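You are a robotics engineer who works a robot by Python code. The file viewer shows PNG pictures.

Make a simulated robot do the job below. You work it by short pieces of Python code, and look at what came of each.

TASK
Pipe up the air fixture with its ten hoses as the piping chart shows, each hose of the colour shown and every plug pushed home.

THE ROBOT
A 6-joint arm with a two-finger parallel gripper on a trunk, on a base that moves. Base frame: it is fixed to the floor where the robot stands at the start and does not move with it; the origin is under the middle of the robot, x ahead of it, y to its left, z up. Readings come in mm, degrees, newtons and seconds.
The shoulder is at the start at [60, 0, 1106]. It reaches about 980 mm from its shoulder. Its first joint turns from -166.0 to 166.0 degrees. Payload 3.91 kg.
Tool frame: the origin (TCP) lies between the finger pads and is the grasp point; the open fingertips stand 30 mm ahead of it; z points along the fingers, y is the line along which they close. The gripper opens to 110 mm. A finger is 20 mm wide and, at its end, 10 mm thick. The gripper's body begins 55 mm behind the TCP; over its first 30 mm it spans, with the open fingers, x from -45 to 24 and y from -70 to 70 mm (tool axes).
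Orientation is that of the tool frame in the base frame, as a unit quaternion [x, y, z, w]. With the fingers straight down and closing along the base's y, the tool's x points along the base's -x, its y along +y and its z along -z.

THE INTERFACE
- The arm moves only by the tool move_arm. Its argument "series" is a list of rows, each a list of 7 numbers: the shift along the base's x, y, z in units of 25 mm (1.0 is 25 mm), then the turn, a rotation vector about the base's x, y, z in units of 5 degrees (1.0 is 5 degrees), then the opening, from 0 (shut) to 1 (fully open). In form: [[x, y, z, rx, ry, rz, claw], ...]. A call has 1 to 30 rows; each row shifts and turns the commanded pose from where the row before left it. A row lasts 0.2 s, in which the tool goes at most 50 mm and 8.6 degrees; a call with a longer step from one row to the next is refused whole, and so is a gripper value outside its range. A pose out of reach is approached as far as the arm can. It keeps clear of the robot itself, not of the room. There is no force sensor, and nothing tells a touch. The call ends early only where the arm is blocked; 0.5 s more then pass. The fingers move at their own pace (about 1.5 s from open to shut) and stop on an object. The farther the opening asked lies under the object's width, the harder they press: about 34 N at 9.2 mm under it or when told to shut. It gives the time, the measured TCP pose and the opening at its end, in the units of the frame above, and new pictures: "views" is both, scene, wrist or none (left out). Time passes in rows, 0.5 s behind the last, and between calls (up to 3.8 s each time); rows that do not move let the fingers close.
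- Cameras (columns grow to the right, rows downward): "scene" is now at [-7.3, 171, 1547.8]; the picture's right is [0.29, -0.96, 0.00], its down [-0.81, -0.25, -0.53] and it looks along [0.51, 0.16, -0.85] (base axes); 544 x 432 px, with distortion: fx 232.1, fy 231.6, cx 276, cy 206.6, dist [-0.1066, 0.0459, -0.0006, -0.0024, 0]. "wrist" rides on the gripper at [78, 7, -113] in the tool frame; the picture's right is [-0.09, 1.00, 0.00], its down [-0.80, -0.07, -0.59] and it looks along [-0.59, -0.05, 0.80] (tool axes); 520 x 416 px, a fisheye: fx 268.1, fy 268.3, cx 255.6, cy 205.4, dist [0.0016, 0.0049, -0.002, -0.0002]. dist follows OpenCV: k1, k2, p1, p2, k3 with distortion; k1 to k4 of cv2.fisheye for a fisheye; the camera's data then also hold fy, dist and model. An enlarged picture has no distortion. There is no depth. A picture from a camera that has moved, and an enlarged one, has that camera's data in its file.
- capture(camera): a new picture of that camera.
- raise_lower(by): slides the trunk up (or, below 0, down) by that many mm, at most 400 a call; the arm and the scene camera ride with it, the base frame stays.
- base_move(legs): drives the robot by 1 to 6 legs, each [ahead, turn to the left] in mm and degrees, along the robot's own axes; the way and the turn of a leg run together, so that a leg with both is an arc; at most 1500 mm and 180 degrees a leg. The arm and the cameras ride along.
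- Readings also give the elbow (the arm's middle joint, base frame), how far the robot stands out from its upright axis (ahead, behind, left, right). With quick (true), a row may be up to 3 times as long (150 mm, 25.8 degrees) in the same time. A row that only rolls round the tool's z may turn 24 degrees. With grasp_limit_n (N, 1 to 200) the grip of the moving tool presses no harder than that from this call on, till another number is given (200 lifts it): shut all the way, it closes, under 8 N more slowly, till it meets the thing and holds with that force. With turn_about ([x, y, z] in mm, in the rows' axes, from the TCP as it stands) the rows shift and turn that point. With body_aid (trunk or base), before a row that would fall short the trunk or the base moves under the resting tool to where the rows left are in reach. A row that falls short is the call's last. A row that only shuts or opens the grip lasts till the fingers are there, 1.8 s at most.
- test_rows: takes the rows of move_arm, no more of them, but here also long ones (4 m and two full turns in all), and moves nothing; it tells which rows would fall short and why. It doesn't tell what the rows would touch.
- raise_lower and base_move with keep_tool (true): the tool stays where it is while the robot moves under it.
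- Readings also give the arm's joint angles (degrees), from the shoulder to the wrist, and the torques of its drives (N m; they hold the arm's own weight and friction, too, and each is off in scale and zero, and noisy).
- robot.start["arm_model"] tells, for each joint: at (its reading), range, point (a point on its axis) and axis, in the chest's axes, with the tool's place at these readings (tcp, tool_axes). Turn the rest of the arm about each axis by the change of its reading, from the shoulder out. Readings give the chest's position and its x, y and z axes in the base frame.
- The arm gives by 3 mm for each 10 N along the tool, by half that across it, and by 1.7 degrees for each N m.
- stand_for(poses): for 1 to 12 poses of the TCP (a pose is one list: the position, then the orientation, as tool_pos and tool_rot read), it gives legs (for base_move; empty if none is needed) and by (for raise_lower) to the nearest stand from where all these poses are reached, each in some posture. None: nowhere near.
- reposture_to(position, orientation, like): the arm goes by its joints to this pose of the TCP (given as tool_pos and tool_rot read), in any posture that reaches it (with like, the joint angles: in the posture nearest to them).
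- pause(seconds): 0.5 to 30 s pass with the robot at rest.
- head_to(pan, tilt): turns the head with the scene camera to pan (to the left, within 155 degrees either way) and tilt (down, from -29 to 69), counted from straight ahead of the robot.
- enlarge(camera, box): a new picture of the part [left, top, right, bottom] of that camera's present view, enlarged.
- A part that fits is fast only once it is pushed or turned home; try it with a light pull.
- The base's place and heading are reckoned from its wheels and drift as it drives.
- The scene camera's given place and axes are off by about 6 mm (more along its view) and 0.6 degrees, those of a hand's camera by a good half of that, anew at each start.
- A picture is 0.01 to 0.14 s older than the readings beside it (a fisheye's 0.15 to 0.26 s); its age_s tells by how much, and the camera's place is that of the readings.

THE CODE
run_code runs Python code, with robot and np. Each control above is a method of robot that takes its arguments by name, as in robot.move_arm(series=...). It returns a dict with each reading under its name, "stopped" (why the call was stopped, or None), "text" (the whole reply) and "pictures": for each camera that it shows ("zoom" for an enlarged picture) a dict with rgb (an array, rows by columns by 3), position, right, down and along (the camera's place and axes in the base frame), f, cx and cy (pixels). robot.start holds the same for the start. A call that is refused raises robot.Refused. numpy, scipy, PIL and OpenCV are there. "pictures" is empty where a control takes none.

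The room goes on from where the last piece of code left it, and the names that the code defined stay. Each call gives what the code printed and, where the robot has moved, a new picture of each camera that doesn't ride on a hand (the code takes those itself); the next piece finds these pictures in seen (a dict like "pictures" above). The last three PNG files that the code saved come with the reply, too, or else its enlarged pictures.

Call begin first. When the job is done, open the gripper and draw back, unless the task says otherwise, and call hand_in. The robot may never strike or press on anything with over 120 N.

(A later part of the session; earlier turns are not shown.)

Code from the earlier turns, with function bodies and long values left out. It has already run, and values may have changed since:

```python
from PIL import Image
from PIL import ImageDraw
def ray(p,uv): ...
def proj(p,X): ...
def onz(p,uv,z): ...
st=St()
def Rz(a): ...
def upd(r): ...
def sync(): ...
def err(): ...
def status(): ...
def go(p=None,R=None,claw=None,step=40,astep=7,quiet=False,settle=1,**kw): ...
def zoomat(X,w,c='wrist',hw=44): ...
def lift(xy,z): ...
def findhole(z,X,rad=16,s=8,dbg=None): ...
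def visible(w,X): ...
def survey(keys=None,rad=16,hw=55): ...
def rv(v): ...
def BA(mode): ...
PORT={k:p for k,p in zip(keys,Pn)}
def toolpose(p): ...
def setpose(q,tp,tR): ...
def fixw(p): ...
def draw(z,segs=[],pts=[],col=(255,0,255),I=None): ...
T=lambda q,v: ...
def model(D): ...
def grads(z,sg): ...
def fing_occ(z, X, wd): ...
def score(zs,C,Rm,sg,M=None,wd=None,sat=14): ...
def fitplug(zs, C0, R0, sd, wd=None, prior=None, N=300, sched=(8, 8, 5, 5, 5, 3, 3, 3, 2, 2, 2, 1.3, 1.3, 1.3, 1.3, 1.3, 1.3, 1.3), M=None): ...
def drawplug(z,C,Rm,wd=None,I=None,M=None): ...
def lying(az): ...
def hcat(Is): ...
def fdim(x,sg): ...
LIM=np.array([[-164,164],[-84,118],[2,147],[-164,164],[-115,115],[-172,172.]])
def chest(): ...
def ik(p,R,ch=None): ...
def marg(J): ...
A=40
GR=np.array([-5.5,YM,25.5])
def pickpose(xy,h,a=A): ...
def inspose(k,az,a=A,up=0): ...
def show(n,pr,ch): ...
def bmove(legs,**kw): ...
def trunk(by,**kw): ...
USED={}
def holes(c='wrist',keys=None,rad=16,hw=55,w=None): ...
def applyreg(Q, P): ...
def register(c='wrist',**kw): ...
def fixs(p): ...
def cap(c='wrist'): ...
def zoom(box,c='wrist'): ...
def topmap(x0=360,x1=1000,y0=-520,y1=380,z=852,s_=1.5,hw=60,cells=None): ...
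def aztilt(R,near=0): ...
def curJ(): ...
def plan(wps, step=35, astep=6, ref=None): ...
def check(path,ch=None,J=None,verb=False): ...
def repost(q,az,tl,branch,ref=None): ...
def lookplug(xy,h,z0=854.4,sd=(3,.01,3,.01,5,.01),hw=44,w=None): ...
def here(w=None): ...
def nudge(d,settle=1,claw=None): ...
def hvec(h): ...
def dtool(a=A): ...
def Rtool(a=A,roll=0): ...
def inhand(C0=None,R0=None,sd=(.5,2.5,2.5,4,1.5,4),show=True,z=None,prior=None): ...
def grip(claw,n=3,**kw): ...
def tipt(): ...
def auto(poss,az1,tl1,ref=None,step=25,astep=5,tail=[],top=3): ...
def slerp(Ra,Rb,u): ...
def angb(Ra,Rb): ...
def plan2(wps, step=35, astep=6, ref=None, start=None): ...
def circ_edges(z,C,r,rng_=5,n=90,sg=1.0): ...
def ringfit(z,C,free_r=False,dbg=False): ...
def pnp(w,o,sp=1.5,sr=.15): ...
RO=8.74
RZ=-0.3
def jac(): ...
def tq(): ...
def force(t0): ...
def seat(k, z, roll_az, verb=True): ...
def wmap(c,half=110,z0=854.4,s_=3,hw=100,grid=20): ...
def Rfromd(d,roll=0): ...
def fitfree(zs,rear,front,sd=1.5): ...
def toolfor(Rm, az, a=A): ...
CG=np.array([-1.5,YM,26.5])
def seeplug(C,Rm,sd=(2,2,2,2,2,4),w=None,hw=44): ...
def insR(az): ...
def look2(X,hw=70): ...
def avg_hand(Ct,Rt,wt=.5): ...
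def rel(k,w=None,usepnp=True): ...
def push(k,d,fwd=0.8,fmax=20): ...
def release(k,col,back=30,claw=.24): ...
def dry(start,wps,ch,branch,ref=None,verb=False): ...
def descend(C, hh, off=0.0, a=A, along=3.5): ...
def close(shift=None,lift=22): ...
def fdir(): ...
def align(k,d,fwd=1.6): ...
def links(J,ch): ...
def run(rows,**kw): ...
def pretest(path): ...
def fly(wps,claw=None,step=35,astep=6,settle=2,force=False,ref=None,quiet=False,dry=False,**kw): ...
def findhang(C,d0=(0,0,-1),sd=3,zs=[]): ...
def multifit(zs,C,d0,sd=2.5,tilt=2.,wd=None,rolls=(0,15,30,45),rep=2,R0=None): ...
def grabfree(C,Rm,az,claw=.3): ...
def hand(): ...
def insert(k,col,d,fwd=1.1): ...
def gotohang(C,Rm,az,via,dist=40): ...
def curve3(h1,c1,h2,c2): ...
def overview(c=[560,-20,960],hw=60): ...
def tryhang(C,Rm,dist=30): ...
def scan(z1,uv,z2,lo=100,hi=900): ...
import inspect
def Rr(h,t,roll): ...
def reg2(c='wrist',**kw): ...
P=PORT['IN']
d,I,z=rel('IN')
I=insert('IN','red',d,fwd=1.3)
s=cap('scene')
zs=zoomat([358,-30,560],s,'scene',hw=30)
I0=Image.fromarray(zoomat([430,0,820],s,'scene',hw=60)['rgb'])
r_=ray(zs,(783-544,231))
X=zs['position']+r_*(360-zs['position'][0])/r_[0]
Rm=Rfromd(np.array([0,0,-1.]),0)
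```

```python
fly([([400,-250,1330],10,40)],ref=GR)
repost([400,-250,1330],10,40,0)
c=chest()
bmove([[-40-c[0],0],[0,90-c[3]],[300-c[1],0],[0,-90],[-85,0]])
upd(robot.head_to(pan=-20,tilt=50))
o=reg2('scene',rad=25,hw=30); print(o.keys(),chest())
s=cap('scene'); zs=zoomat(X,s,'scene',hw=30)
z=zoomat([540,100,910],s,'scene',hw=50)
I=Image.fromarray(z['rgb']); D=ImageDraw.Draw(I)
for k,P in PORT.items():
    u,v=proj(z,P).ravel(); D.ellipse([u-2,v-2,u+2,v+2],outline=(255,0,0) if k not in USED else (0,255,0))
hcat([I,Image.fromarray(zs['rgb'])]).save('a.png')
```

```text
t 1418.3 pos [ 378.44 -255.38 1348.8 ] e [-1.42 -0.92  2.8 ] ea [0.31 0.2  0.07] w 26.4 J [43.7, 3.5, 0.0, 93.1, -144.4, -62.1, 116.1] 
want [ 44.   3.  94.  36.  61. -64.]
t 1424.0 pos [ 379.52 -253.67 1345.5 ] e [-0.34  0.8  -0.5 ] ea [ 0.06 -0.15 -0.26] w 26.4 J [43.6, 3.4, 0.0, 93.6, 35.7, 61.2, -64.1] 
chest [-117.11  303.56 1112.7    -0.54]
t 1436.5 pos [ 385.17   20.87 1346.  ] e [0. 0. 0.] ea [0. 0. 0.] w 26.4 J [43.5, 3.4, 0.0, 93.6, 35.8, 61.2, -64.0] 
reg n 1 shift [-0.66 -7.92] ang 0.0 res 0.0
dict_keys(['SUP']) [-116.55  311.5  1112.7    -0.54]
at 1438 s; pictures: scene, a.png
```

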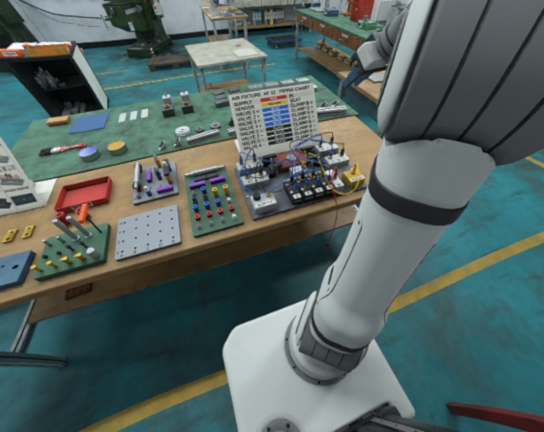

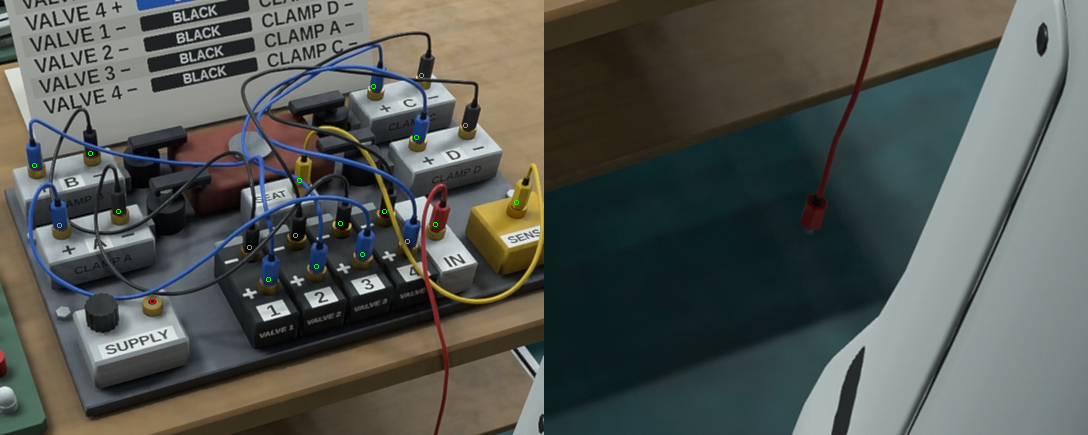

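```python
fly([([275,-45,1200],10,40)],ref=CG,claw=.4)
trunk(-400)
s=cap('scene'); w=cap()
Rg=toolfor(Rm,10,A)
fly([(X+Rg@dtool(130)*50,Rg)],ref=CG,claw=.4,settle=4)
w=cap(); z=zoomat(X,w)
hcat([Image.fromarray(w['rgb']),Image.fromarray(z['rgb'])]).save('a.png')
```

```text
t 1439.6 pos [ 254.82  -49.26 1219.9 ] e [-2.43 -0.22  0.56] ea [ 0.12 -0.05  0.24] w 44.5 J [64.0, 5.4, 0.0, 111.1, 45.5, 60.5, -96.9] 
chest [-116.19  311.73  715.2    -0.54]
t 1445.6 pos [256.12 -47.49 819.7 ] e [0. 0. 0.] ea [0. 0. 0.] w 44.5 J [63.9, 5.5, 0.0, 111.3, 45.7, 60.1, -97.2] 
t 1448.0 pos [290.88 -24.42 560.2 ] e [-2.13  1.15  1.55] ea [-0.06 -0.04  0.06] w 44.5 J [58.2, 30.7, 0.0, 125.6, 81.0, 37.4, -141.9]
at 1448 s; pictures: scene, a.png
```

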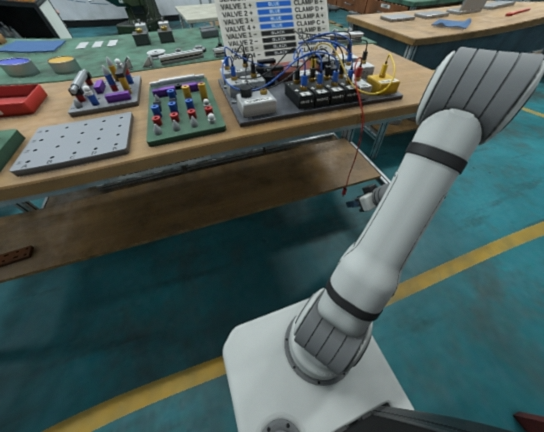

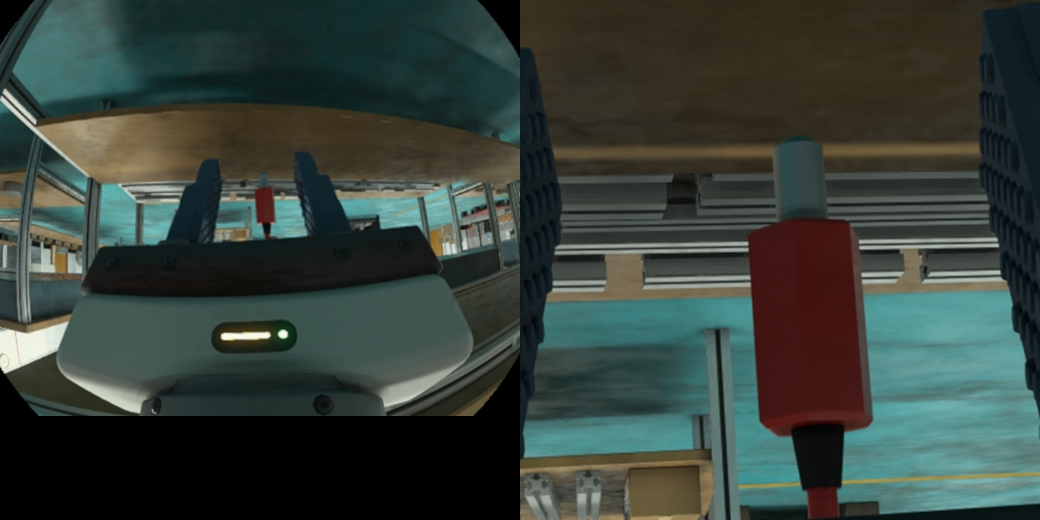

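```python
r_=ray(z,(810-520,325)); X1=z['position']+r_*((X-z['position'])@r_)
C,Rm=multifit([z],X1,np.array([0,0,-1.]),sd=3,tilt=3,wd=st.r['width'])
drawplug(z,C,Rm).save('a.png'); tryhang(C,Rm)
```

```text
[0.49, 0.49, 0.49, 0.49, 0.49, 0.49, 0.49, 0.49]
plug [361.53  -8.97 548.05] d [-0.03 -0.02 -1.  ] vertex az 14.4 s 0.49
-46 [  32.   24.  138. -154.   23.  165.] 7
-16 [  47.   25.  135.  128.   23. -156.] 12
14 [  55.   30.  122.   74.   37. -136.] 25
44 [  56.   39.  104.   47.   56. -135.] 37
74 [  52.   48.   86.   30.   75. -142.] 30
at 1448 s; pictures: a.png
```

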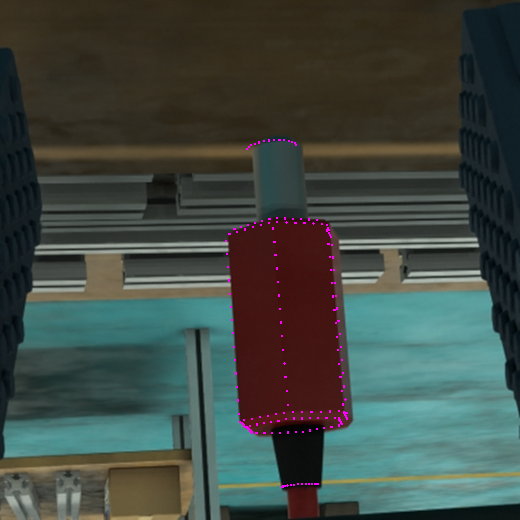

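```python
fly([(C+Rg@dtool(130)*30,Rg)],ref=CG,settle=4,quiet=True)
w=cap(); z=zoomat(C,w)
a_=z['rgb'].astype(float); E=np.clip((a_[...,0]-50)*3.5,0,255).astype(np.uint8)
outs=[Image.fromarray(z['rgb']),Image.fromarray(E).convert('RGB')]
for roll in (0,10,20,30,40,50):
    f=fitplug([z],C,Rm@Rz(roll),[2,2,2,2,2,1],wd=st.r['width'],prior=[20,20,20,4,4,2],N=200)
    print(roll,f[0],f[1][:,2],(np.degrees(np.arctan2(f[1][1,0],f[1][0,0]))%60).round(1),round(f[2],3))
hcat(outs).save('a.png')
```

```text
0 [361.44  -8.99 547.29] [-0.03 -0.01 -1.  ] 13.7 0.437
10 [360.53  -9.51 547.63] [-0.02 -0.   -1.  ] 4.7 0.362
20 [359.83  -8.98 547.98] [-0.02 -0.   -1.  ] 55.1 0.314
30 [362.3   -8.56 547.01] [-0.04 -0.   -1.  ] 45.8 0.278
40 [359.24  -8.58 548.04] [-0.01 -0.01 -1.  ] 33.1 0.314
50 [359.99  -8.7  547.72] [-0.02 -0.01 -1.  ] 20.2 0.486
at 1449 s; pictures: scene, a.png
```

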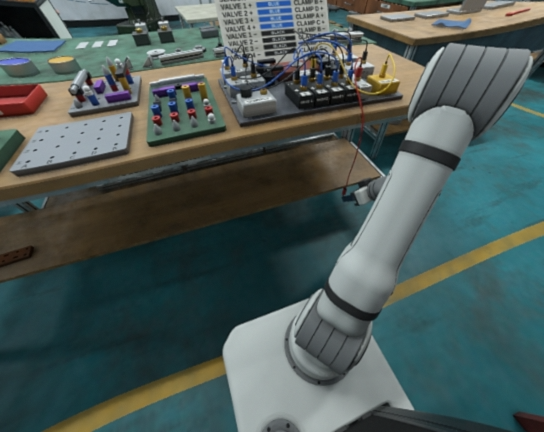

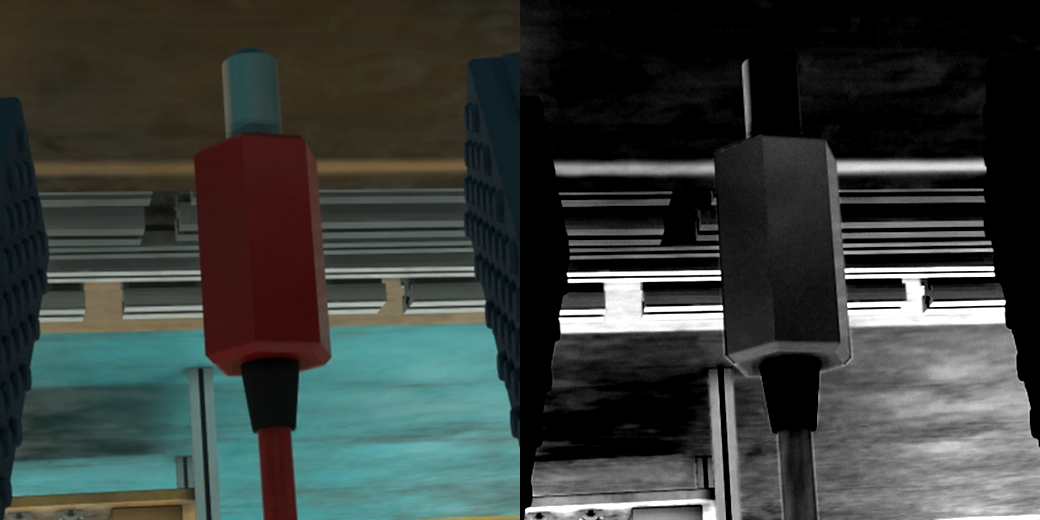

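```python
C,Rm=multifit([z],f[0],None,sd=1,tilt=1.5,wd=st.r['width'],R0=f[1],rolls=(0,-3),rep=1)
va=np.degrees(np.arctan2(Rm[1,0],Rm[0,0]))%30
I=grabfree(C,Rm,va); I.save('a.png')
```

```text
[0.44, 0.43]
plug [358.4   -9.02 548.37] d [ 0.01 -0.   -1.  ] vertex az 18.8 s 0.5
plug [359.17  -9.18 548.72] d [-0. -0. -1.] s 0.52 | tool [-20.57   0.94  44.87] a 40.3 side 0.2
plug [358.57  -8.6  547.86] d [ 0.  0. -1.] s 0.52 | tool [-2.34  0.37 26.5 ] a 39.9 side 0.1
[ 0.77 -0.3   0.55]
[0.46, 0.46, 0.46, 0.32]
plug [357.87  -8.22 548.08] d [ 0.01 -0.01 -1.  ] vertex az 20.2 s 0.46
in hand [-2.22  0.92 25.7 ] along/below 2.3 -2.4 a 39.7 side -0.8 w 12.8
at 1452 s; pictures: scene, a.png
```

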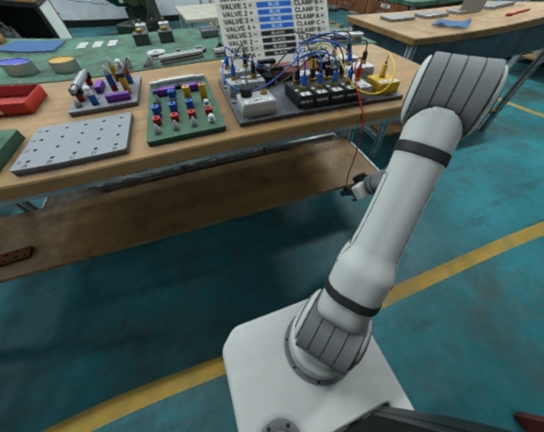

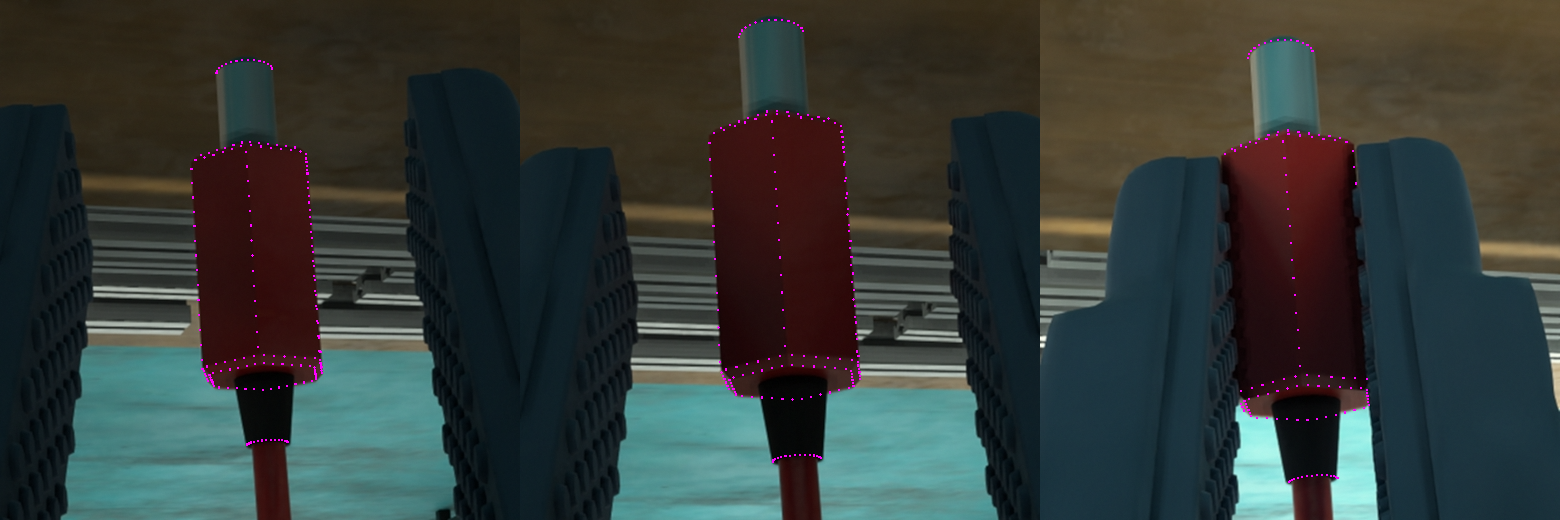

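```python
P=PORT['SUP']
W=[([325,20,600],insR(20)),([315,70,760],insR(22)),([320,110,900],insR(22)),([390,190,1000],insR(18)),([440,235,985],insR(10))]
fly(W+[(P+[0,0,45],insR(10)),(P+[0,0,14],insR(10))],ref=st.Ct,dry=2)
```

```text
[326.  -1. 592.] [  54.   28.  122.   70.   41. -133.]
[308.  13. 618.] [  54.   23.  125.   66.   43. -129.]
[306.  23. 650.] [  54.   18.  125.   62.   45. -124.]
[304.  32. 682.] [  53.   14.  125.   58.   47. -118.]
[303.  42. 714.] [  53.   10.  124.   55.   49. -113.]
[301.  52. 746.] [  52.    6.  123.   51.   52. -107.]
[299.  62. 778.] [  51.    2.  122.   49.   55. -103.]
[300.  70. 806.] [ 51.  -0. 120.  47.  58. -98.]
[301.  78. 834.] [ 50.  -3. 118.  45.  60. -94.]
[302.  86. 862.] [ 49.  -5. 116.  43.  63. -89.]
[303.  94. 890.] [ 48.  -6. 113.  42.  65. -85.]
[304. 102. 918.] [ 47.  -8. 110.  40.  68. -81.]
[318. 118. 938.] [ 43.  -9. 108.  39.  68. -76.]
[331. 135. 958.] [ 40.  -9. 105.  37.  68. -70.]
[345. 151. 978.] [ 36.  -9. 102.  35.  67. -64.]
[359. 167. 998.] [ 32.  -9.  98.  33.  67. -58.]
[ 373.  183. 1018.] [ 29.  -8.  95.  31.  68. -52.]
[ 389.  199. 1013.] [ 24.  -8.  95.  28.  64. -46.]
[ 406.  215. 1008.] [ 20.  -7.  95.  25.  60. -40.]
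[ 422.  231. 1003.] [ 16.  -6.  95.  21.  56. -33.]
[442. 236. 989.] [ 15.  -4.  95.  20.  54. -32.]
[461. 241. 974.] [ 13.  -1.  95.  20.  51. -31.]
[461. 241. 943.] [ 13.  -1. 100.  21.  47. -33.]
(6, 7, array([ 13.,  -1., 100.,  21.,  47., -33.])) every row is in reach
at 1452 s; pictures: scene
```

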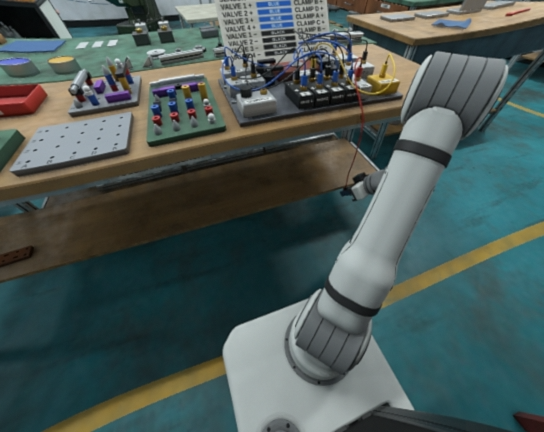

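```python
fly(W[:3],ref=st.Ct,step=22,settle=2)
I0=Image.fromarray(zoomat([350,60,900],cap('scene'),'scene',hw=60)['rgb'])
fly(W[3:],ref=st.Ct,step=22,settle=3)
w=cap()
hcat([I0,Image.fromarray(w['rgb']),Image.fromarray(zoomat([450,150,930],cap('scene'),'scene',hw=65)['rgb'])]).save('a.png')
```

```text
t 1456.8 pos [302.06 103.15 917.9 ] e [-1.57  1.01 -0.45] ea [ 0.03 -0.25 -0.13] w 12.8 J [47.1, -8.0, 0.0, 110.3, 40.7, 68.1, -81.8] 
t 1459.7 pos [ 422.65  229.32 1003.1 ] e [ 0.3  -1.39 -0.25] ea [-0.12  0.22  0.05] w 12.8 J [16.2, -5.8, 0.0, 94.8, 20.8, 56.6, -32.7]
at 1460 s; pictures: scene, a.png
```

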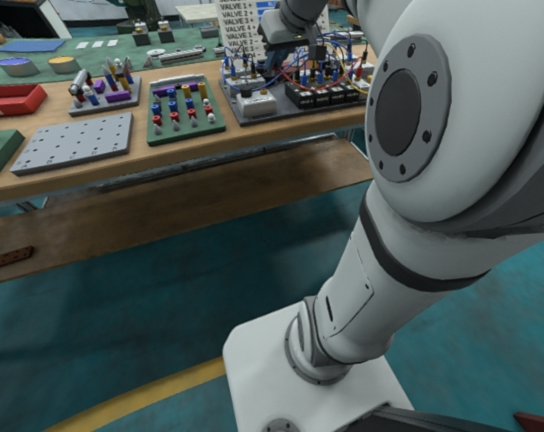

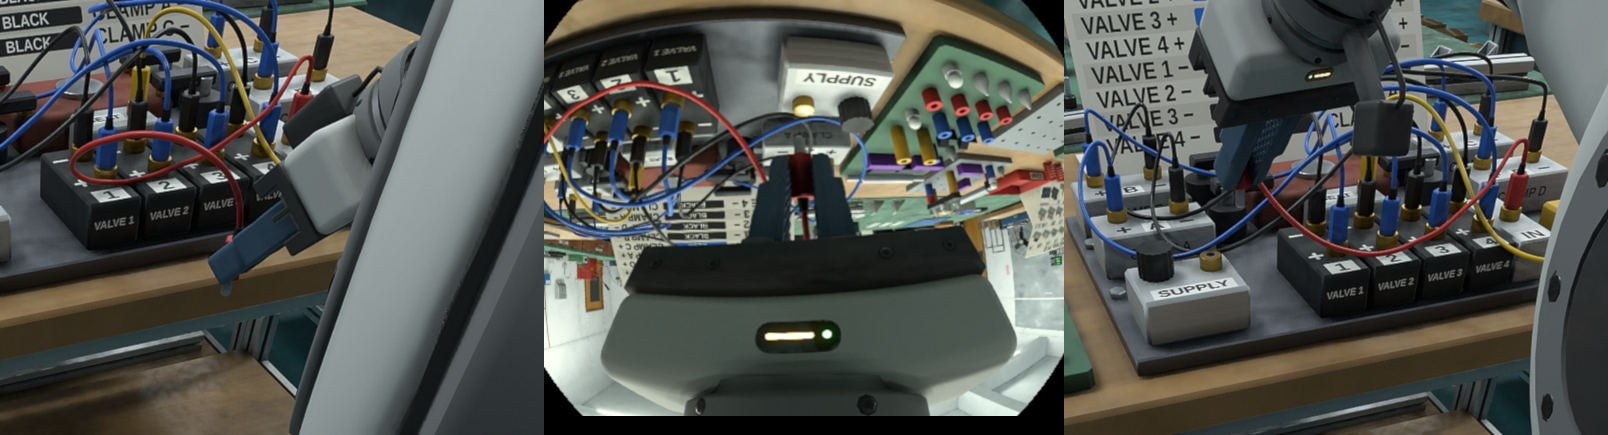

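```python
Ri=insR(10)
fly([([465,243,935],Ri),(P+[-2,0,17],Ri)],ref=tipt(),step=15,settle=3)
st.off=np.zeros(3)
d,I,z=rel('SUP')
hcat([I,Image.fromarray(cap()['rgb'])]).save('a.png')
```

```text
t 1461.2 pos [457.04 241.02 972.5 ] e [-1.9  -0.29  0.01] ea [-0.2   0.22  0.26] w 12.8 J [13.3, -1.8, 0.0, 95.5, 20.1, 51.2, -31.5] 
ring [-0.63  0.52 12.62] n 15 off [-3.41 -0.78  4.71]
Traceback (most recent call last):
  File "code207", line 4, in <module>
    d,I,z=rel('SUP')
          ~~~^^^^^^^
  File "code53", line 21, in rel
    if wt==0: I.save('fail.png'); raise Exception('port not measured')
                                  ^^^^^^^^^^^^^^^^^^^^^^^^^^^^^^^^^^^^
Exception: port not measured
at 1461 s; pictures: scene, fail.png
```

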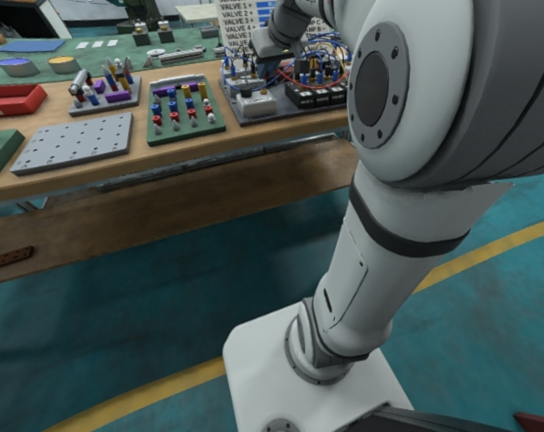

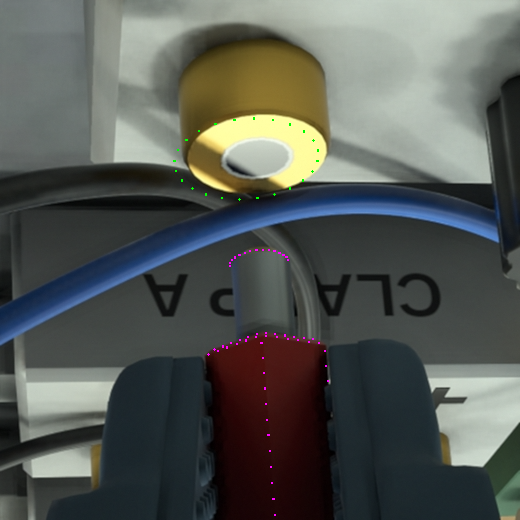

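```python
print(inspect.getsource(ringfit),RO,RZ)
from scipy.optimize import least_squares
def ringman(z,uv,X0):
    uv=np.array(uv,float)
    def res(X):
        out=[]
        for q in uv:
            Y=onz(z,q,X[2]); out.append(np.hypot(*(Y-X)[:2])-RO)
        return out
    r=least_squares(res,X0); return r.x,np.abs(r.fun).max()
w=cap(); z=zoomat((P+T(w,st.Ct))/2-[0,0,3],w,hw=46)
Image.fromarray(z['rgb']).crop((160,80,360,230)).resize((1000,750),Image.LANCZOS).save('a.png')
for u_,v_ in [(258,155)]:
    r_=ray(z,(u_,v_)); 
    for dz in (-1,0,1,2):
        g=onz(z,(u_,v_),P[2]+RZ+dz); f=ringfit(z,g); print(f[0],f[3])
```

```text
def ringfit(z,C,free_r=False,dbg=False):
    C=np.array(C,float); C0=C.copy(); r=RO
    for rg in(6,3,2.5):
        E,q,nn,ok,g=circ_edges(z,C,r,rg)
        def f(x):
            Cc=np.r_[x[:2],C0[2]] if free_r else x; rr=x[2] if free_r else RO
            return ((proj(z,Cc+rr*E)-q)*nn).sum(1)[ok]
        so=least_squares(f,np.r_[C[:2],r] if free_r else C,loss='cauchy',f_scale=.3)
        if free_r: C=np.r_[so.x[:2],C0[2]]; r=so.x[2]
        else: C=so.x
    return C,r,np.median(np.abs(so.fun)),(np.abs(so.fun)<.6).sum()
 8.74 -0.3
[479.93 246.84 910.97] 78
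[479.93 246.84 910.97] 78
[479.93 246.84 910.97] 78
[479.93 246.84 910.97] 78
at 1461 s; pictures: a.png
```

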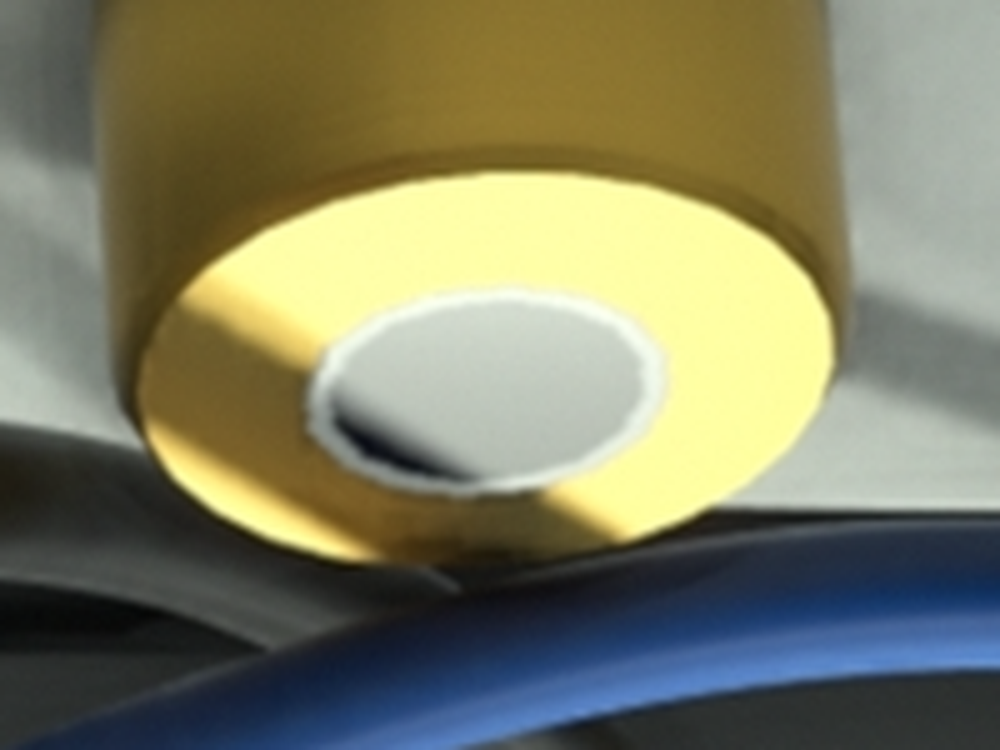

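```python
st.off=f[0]-[0,0,RZ]-P; print(st.off)
d,I,z=rel('SUP')
I=insert('SUP','red',d,fwd=.5); I.save('a.png')
```

```text
[1.35 1.24 0.93]
ring [-5.31 -1.5  16.34] n 78 off [1.26 1.23 0.98]
ring [ 1.47 -1.07  5.24] n 80 off [1.85 0.88 0.74]
0 cmd z -1.8 meas [-0.32 -0.84  0.  ] F [-1.93 -1.03  0.86]
1 cmd z -4.8 meas [ 1.4  -0.67 -3.41] F [ 2.99 -1.34  1.52]
2 cmd z -7.8 meas [ 0.41 -0.51 -4.8 ] F [ 2.01 -2.53  4.13]
3 cmd z -10.8 meas [ 1.35 -0.23 -7.48] F [ 3.36 -2.35  4.83]
4 cmd z -13.8 meas [ 0.51 -0.66 -8.61] F [0.28 0.66 9.33]
5 cmd z -16.8 meas [  0.53   0.71 -10.15] F [ 0.22 -2.16 13.85]
6 cmd z -19.8 meas [  0.64  -0.46 -14.2 ] F [ 0.32 -2.4  12.44]
7 cmd z -22.8 meas [ -0.15  -1.16 -13.49] F [ 2.59 -1.78 16.93]
8 cmd z -25.8 meas [  0.42  -0.72 -13.77] F [-0.62 -0.54 22.22]
in-hole forward offset 0.47 depth -13.6
at 1471 s; pictures: scene, a.png
```

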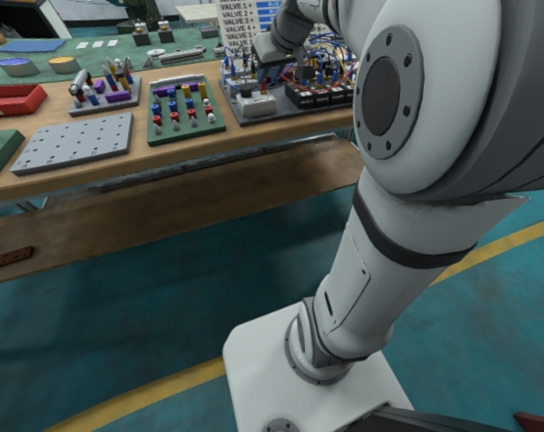

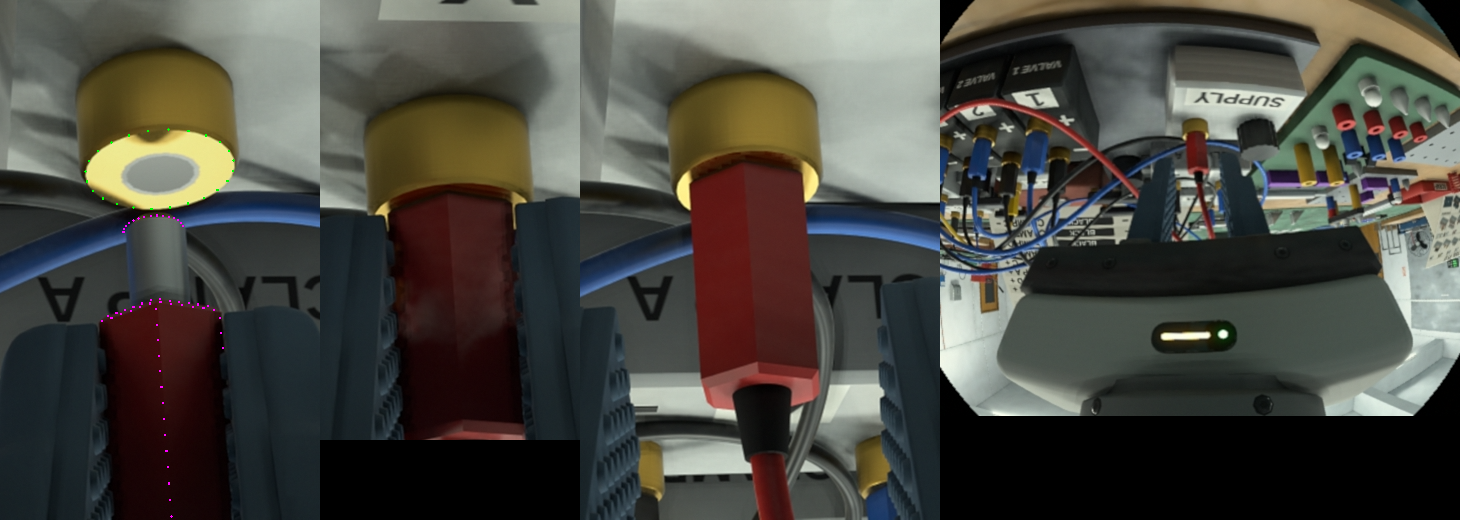

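```python
applyreg([P+st.off],[P])
go(st.cp-fdir()*55+[0,0,20],settle=1)
trunk(150,keep_tool=True)
def sheet(keys,w,hw=None):
    Is=[]
    for k in keys:
        Pk=PORT[k]; dist=np.linalg.norm(Pk-w['position']); z=zoomat(Pk+[0,0,12],w,hw=44)
        u,v=proj(z,Pk+[0,0,12]); r=z['f']*26/dist
        I=Image.fromarray(z['rgb']).crop((int(u-r*.7),int(v-r*1.15),int(u+r*.7),int(v+r*1.15))).resize((240,394),Image.LANCZOS).rotate(180)
        I=Image.fromarray((255*(np.asarray(I)/255.)**.75).astype(np.uint8))
        ImageDraw.Draw(I).text((4,4),k+' '+USED[k],fill=(0,255,0)); Is.append(I)
    return hcat(Is)
fly([([365,265,975],0,45)],ref=CG,claw=1.,settle=3)
w=cap(); Image.fromarray(w['rgb']).rotate(180).resize((1040,832),Image.LANCZOS).save('b.png')
sheet(['SUP','A+','A-','B+','B-'],w).save('a.png')
```

```text
reg n 1 shift [1.85 0.88] ang 0.0 res 0.0
t 1471.8 pos [390.66 225.13 986.9 ] e [-0.07 -3.29  1.84] ea [-0.16  0.01  0.14] w 26.4 J [18.2, -10.3, 0.0, 101.7, 22.6, 55.0, -36.1] 
chest [-117.83  309.89  862.     -0.53]
t 1475.2 pos [389.1  225.98 987.9 ] e [0. 0. 0.] ea [0. 0. 0.] w 26.4 J [18.1, -7.6, 0.0, 122.1, 33.6, 34.5, -51.4] 
[367. 245. 990.] [ 14. -13. 128.  29.  28. -41.]
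[345. 264. 993.] [  9. -19. 133.  19.  23. -24.]
Traceback (most recent call last):
  File "code210", line 13, in <module>
    fly([([365,265,975],0,45)],ref=CG,claw=1.,settle=3)
    ~~~^^^^^^^^^^^^^^^^^^^^^^^^^^^^^^^^^^^^^^^^^^^^^^^^
  File "code67", line 7, in fly
    check(path,verb=True); raise Exception('path check %s %s'%(c,t))
                           ^^^^^^^^^^^^^^^^^^^^^^^^^^^^^^^^^^^^^^^^^
Exception: path check (-4, 17, array([  9., -19., 133.,  19.,  23., -24.])) every row is in reach
at 1475 s; pictures: scene
```

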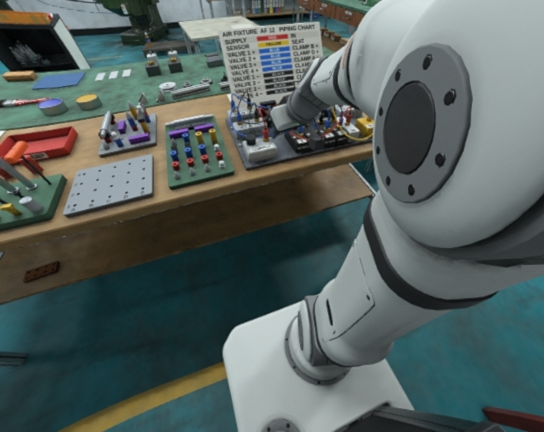

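```python
fly([([405,250,1005],8,38)],ref=CG,settle=1); grip(1.)
w=cap(); Image.fromarray(w['rgb']).rotate(180).resize((1040,832),Image.LANCZOS).save('b.png')
sheet(['SUP','A+','A-','B+','B-'],w).save('a.png')
```

```text
t 1476.0 pos [ 385.74  246.73 1023.8 ] e [-2.05  0.05 -1.16] ea [-0.24 -0.4  -0.23] w 26.4 J [13.5, -10.3, 0.0, 118.4, 22.0, 37.7, -35.4]
at 1478 s; pictures: scene, b.png, a.png
```

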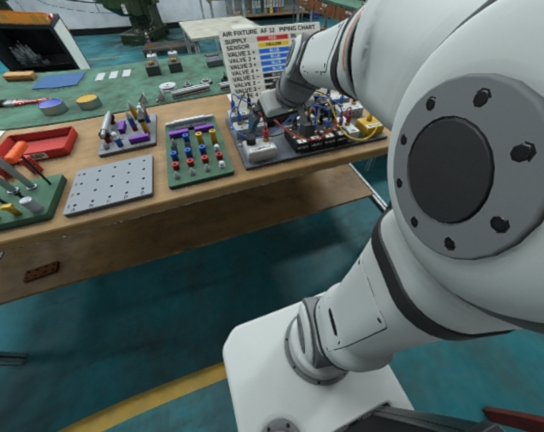

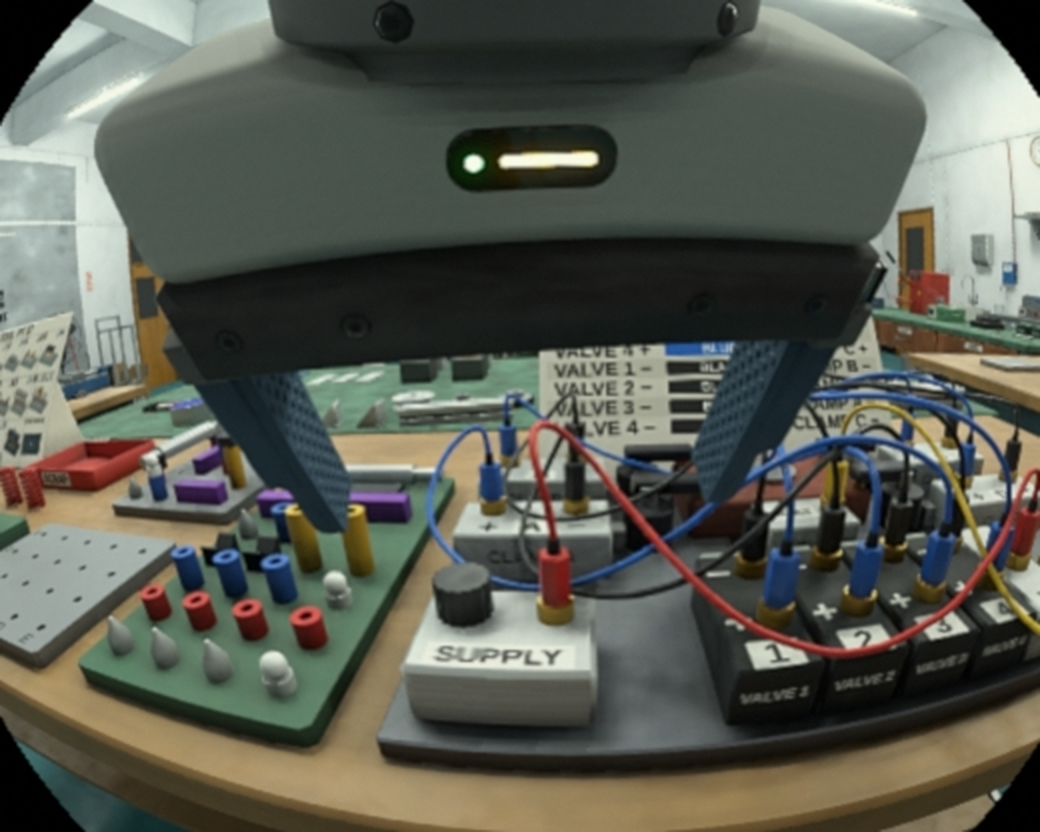

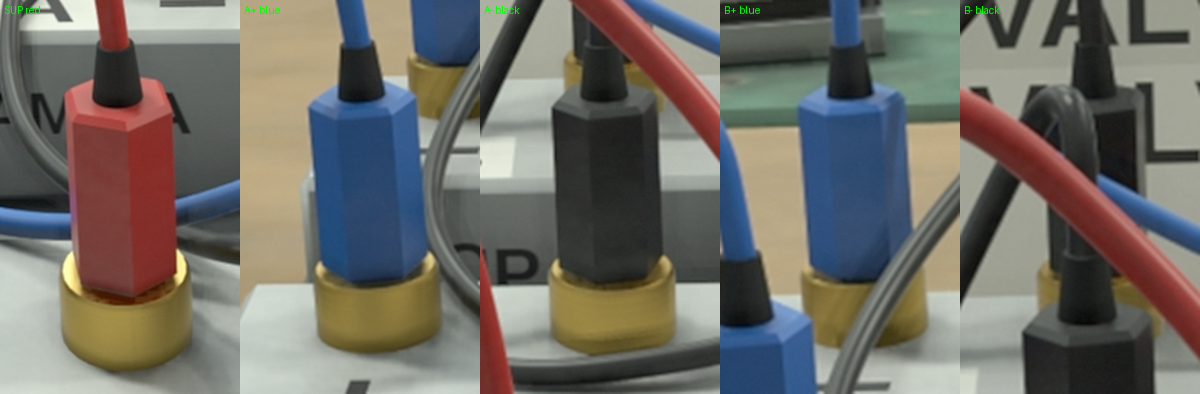

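```python
fly([([385,150,1010],8,38)],ref=CG,settle=3)
w=cap(); S1=sheet(['B-','1+','1-','2+','2-','SEAT'],w)
fly([([375,30,1010],5,38)],ref=CG,settle=3)
w=cap(); S2=sheet(['3+','3-','4+','4-','IN','SEAT'],w)
Image.fromarray(w['rgb']).rotate(180).resize((1040,832),Image.LANCZOS).save('b.png')
Image.fromarray(np.vstack([np.asarray(S1),np.asarray(S2)])).save('a.png')
```

```text
t 1479.3 pos [ 367.81  148.   1029.8 ] e [ 0.01  1.33 -0.16] ea [-0.03 -0.41 -0.16] w 109.7 J [30.2, -7.6, 0.0, 115.0, 32.6, 45.7, -56.1] 
t 1480.8 pos [ 357.74   28.58 1029.1 ] e [ 0.09  1.   -0.86] ea [ 0.36 -0.28 -0.08] w 109.7 J [44.9, 1.3, 0.0, 105.8, 37.0, 52.7, -67.9]
at 1481 s; pictures: scene, b.png, a.png
```

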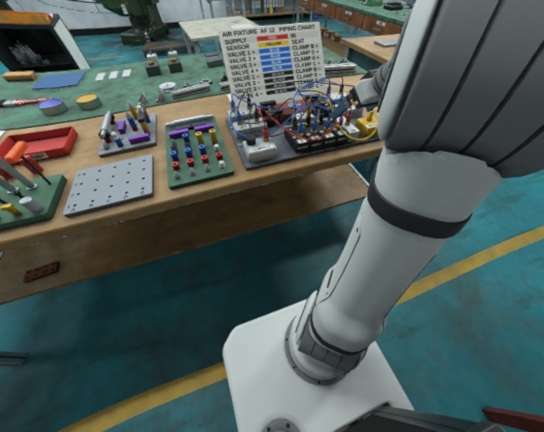

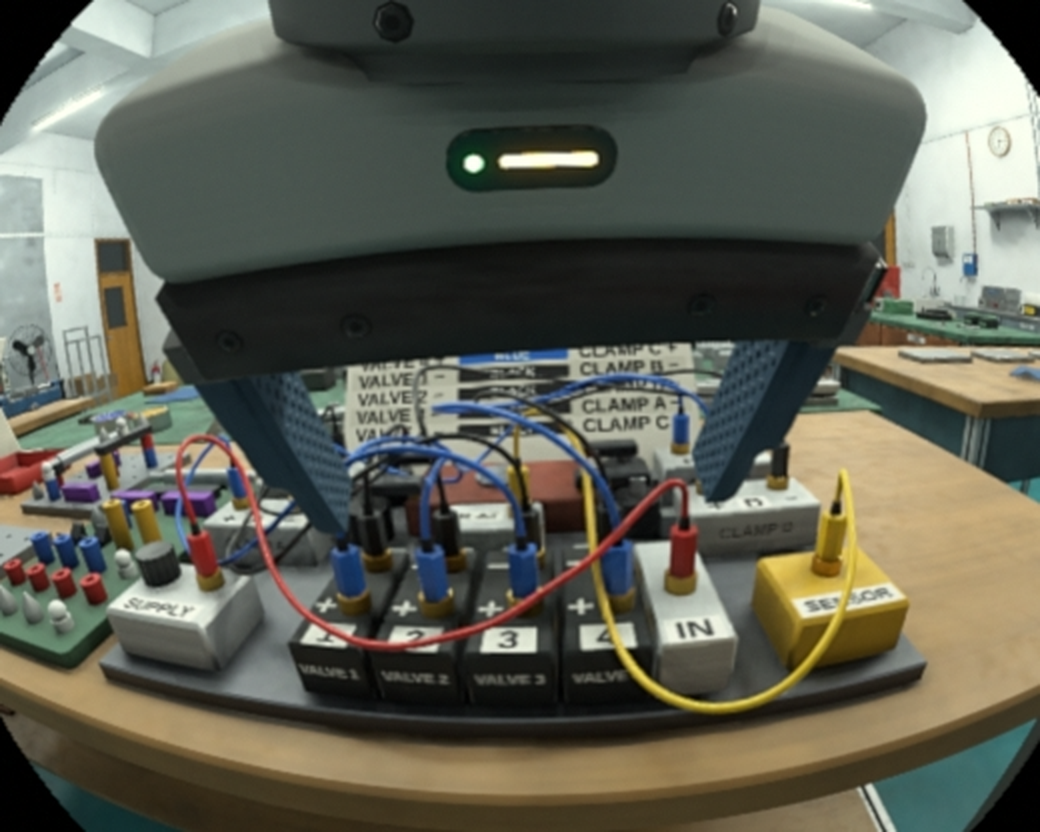

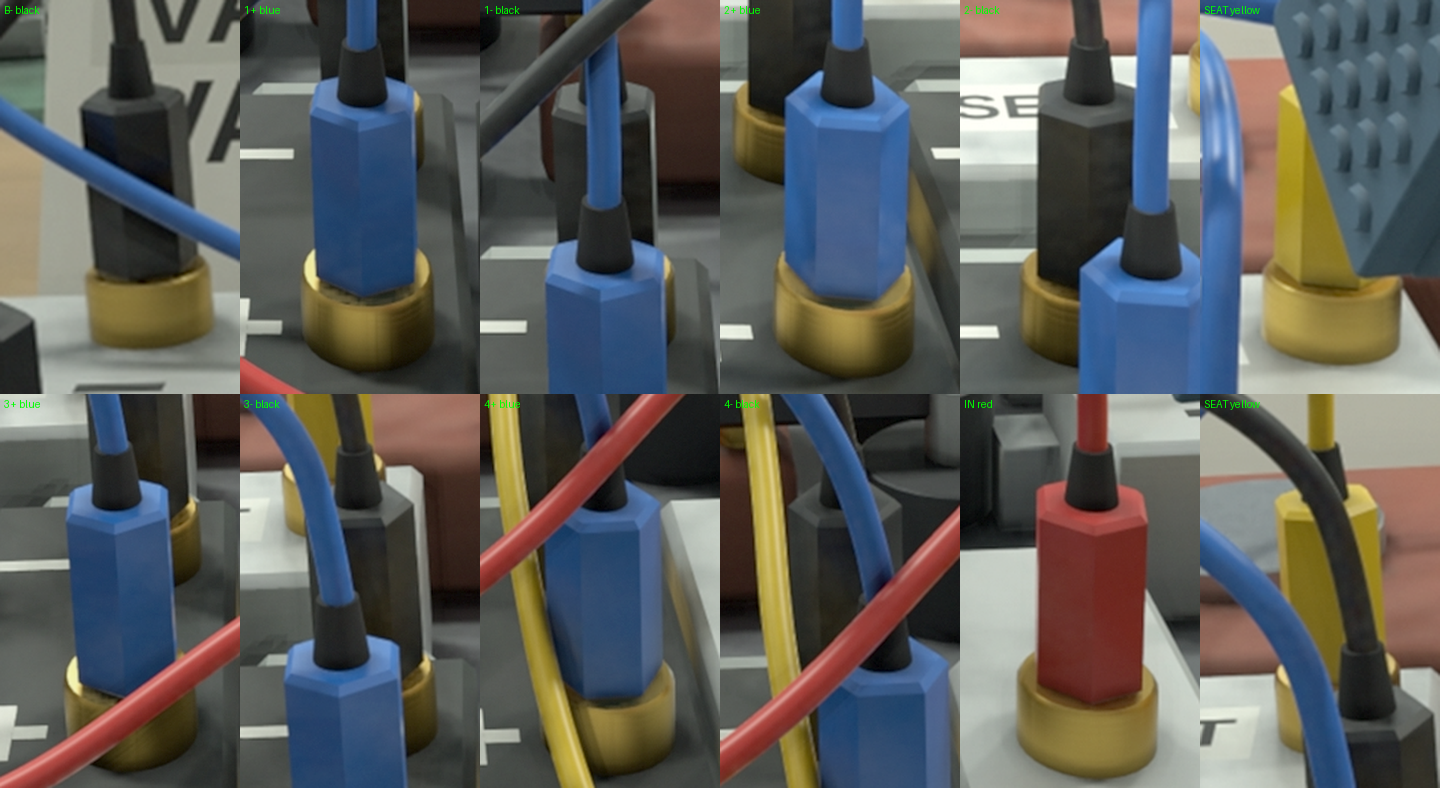

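```python
S0=sheet(['1-','2-'],w)
fly([([375,-70,1010],15,38)],ref=CG,settle=3)
w=cap(); S1=hcat([S0,sheet(['3-','4-','SEAT','SEN'],w)])
fly([([470,-230,1050],15,38)],ref=CG,settle=3)
w=cap(); S2=sheet(['C+','C-','D+','D-'],w)
Image.fromarray(w['rgb']).rotate(180).resize((1040,832),Image.LANCZOS).save('b.png')
S1.save('a.png'); S2.save('c.png')
```

```text
t 1482.2 pos [ 356.38  -76.33 1029.1 ] e [-1.95 -0.94 -0.86] ea [ 0.36 -0.12 -0.36] w 109.7 J [54.6, 15.2, 0.0, 88.1, 39.0, 67.1, -82.2] 
[ 374. -102. 1037.] [ 55.  20.  80.  38.  70. -80.]
[ 390. -129. 1043.] [ 55.  25.  72.  37.  73. -78.]
[ 406. -155. 1050.] [ 55.  30.  63.  37.  76. -76.]
[ 422. -182. 1057.] [ 55.  36.  51.  36.  80. -73.]
[ 437. -209. 1063.] [ 55.  45.  35.  36.  87. -68.]
Traceback (most recent call last):
  File "code213", line 4, in <module>
    fly([([470,-230,1050],15,38)],ref=CG,settle=3)
    ~~~^^^^^^^^^^^^^^^^^^^^^^^^^^^^^^^^^^^^^^^^^^^
  File "code67", line 7, in fly
    check(path,verb=True); raise Exception('path check %s %s'%(c,t))
                           ^^^^^^^^^^^^^^^^^^^^^^^^^^^^^^^^^^^^^^^^^
Exception: path check (-99, 0, array([ 55.33,  44.79,  34.55,  35.62,  86.98, -68.39])) would fall short: row 6 (row 6: the arm is stretched; short by 12.0 mm and 0.0 degrees; the last pose is in reach with the trunk moved by 50.0 mm; with body_aid the robot looks for a place from which the rows are in reach)
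at 1482 s; pictures: scene, 2664_zoom.png, 2665_zoom.png, 2666_zoom.png
```

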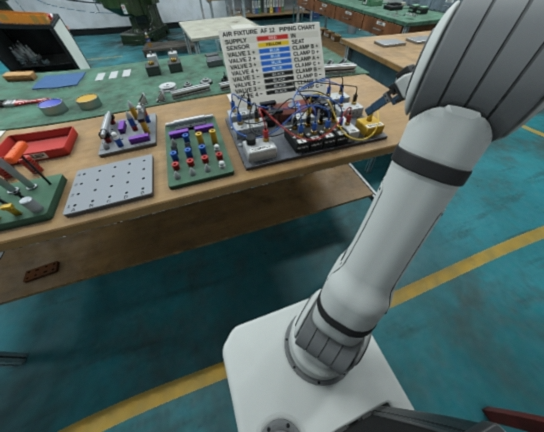

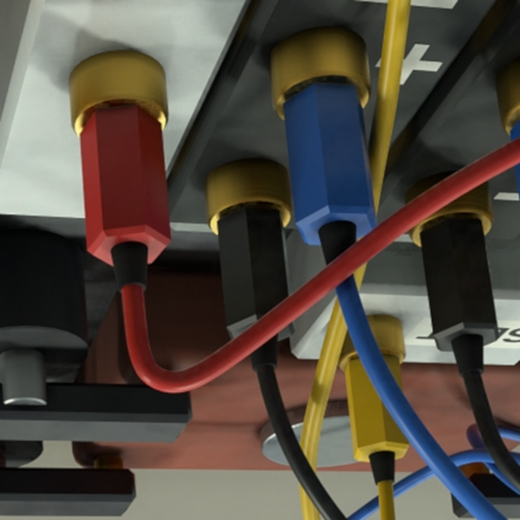

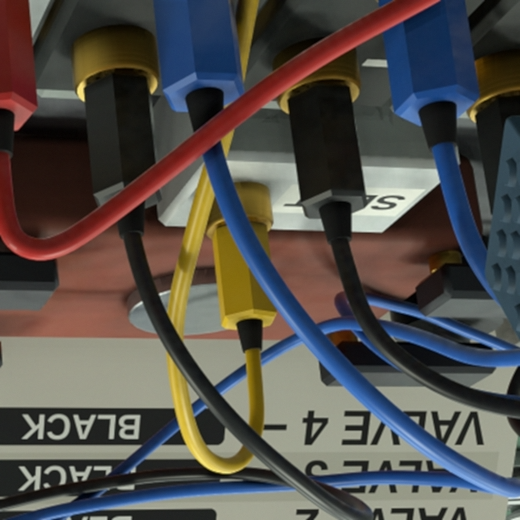

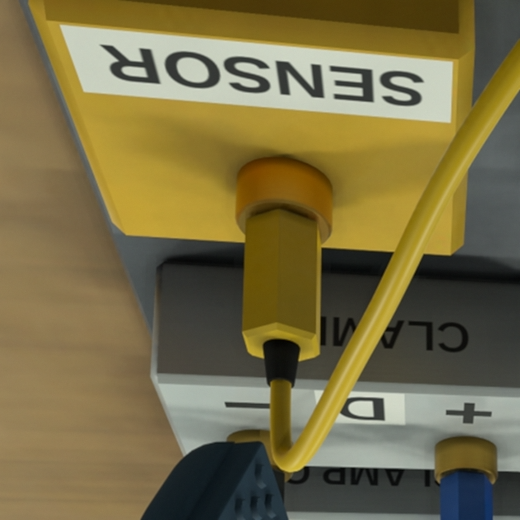

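```python
fly([([420,-150,1045],0,36)],ref=CG,settle=3)
w=cap(); S2=sheet(['C+','C-','D+','D-'],w)
Image.fromarray(w['rgb']).rotate(180).resize((1040,832),Image.LANCZOS).save('b.png')
S1.save('a.png'); S2.save('c.png')
```

```text
t 1483.7 pos [ 404.14 -150.8  1063.4 ] e [ 0.93  0.1  -2.16] ea [ 0.23 -0.09 -0.11] w 109.7 J [52.9, 24.8, 0.0, 68.3, 31.1, 66.8, -60.5]
at 1484 s; pictures: scene, b.png, a.png, c.png
```

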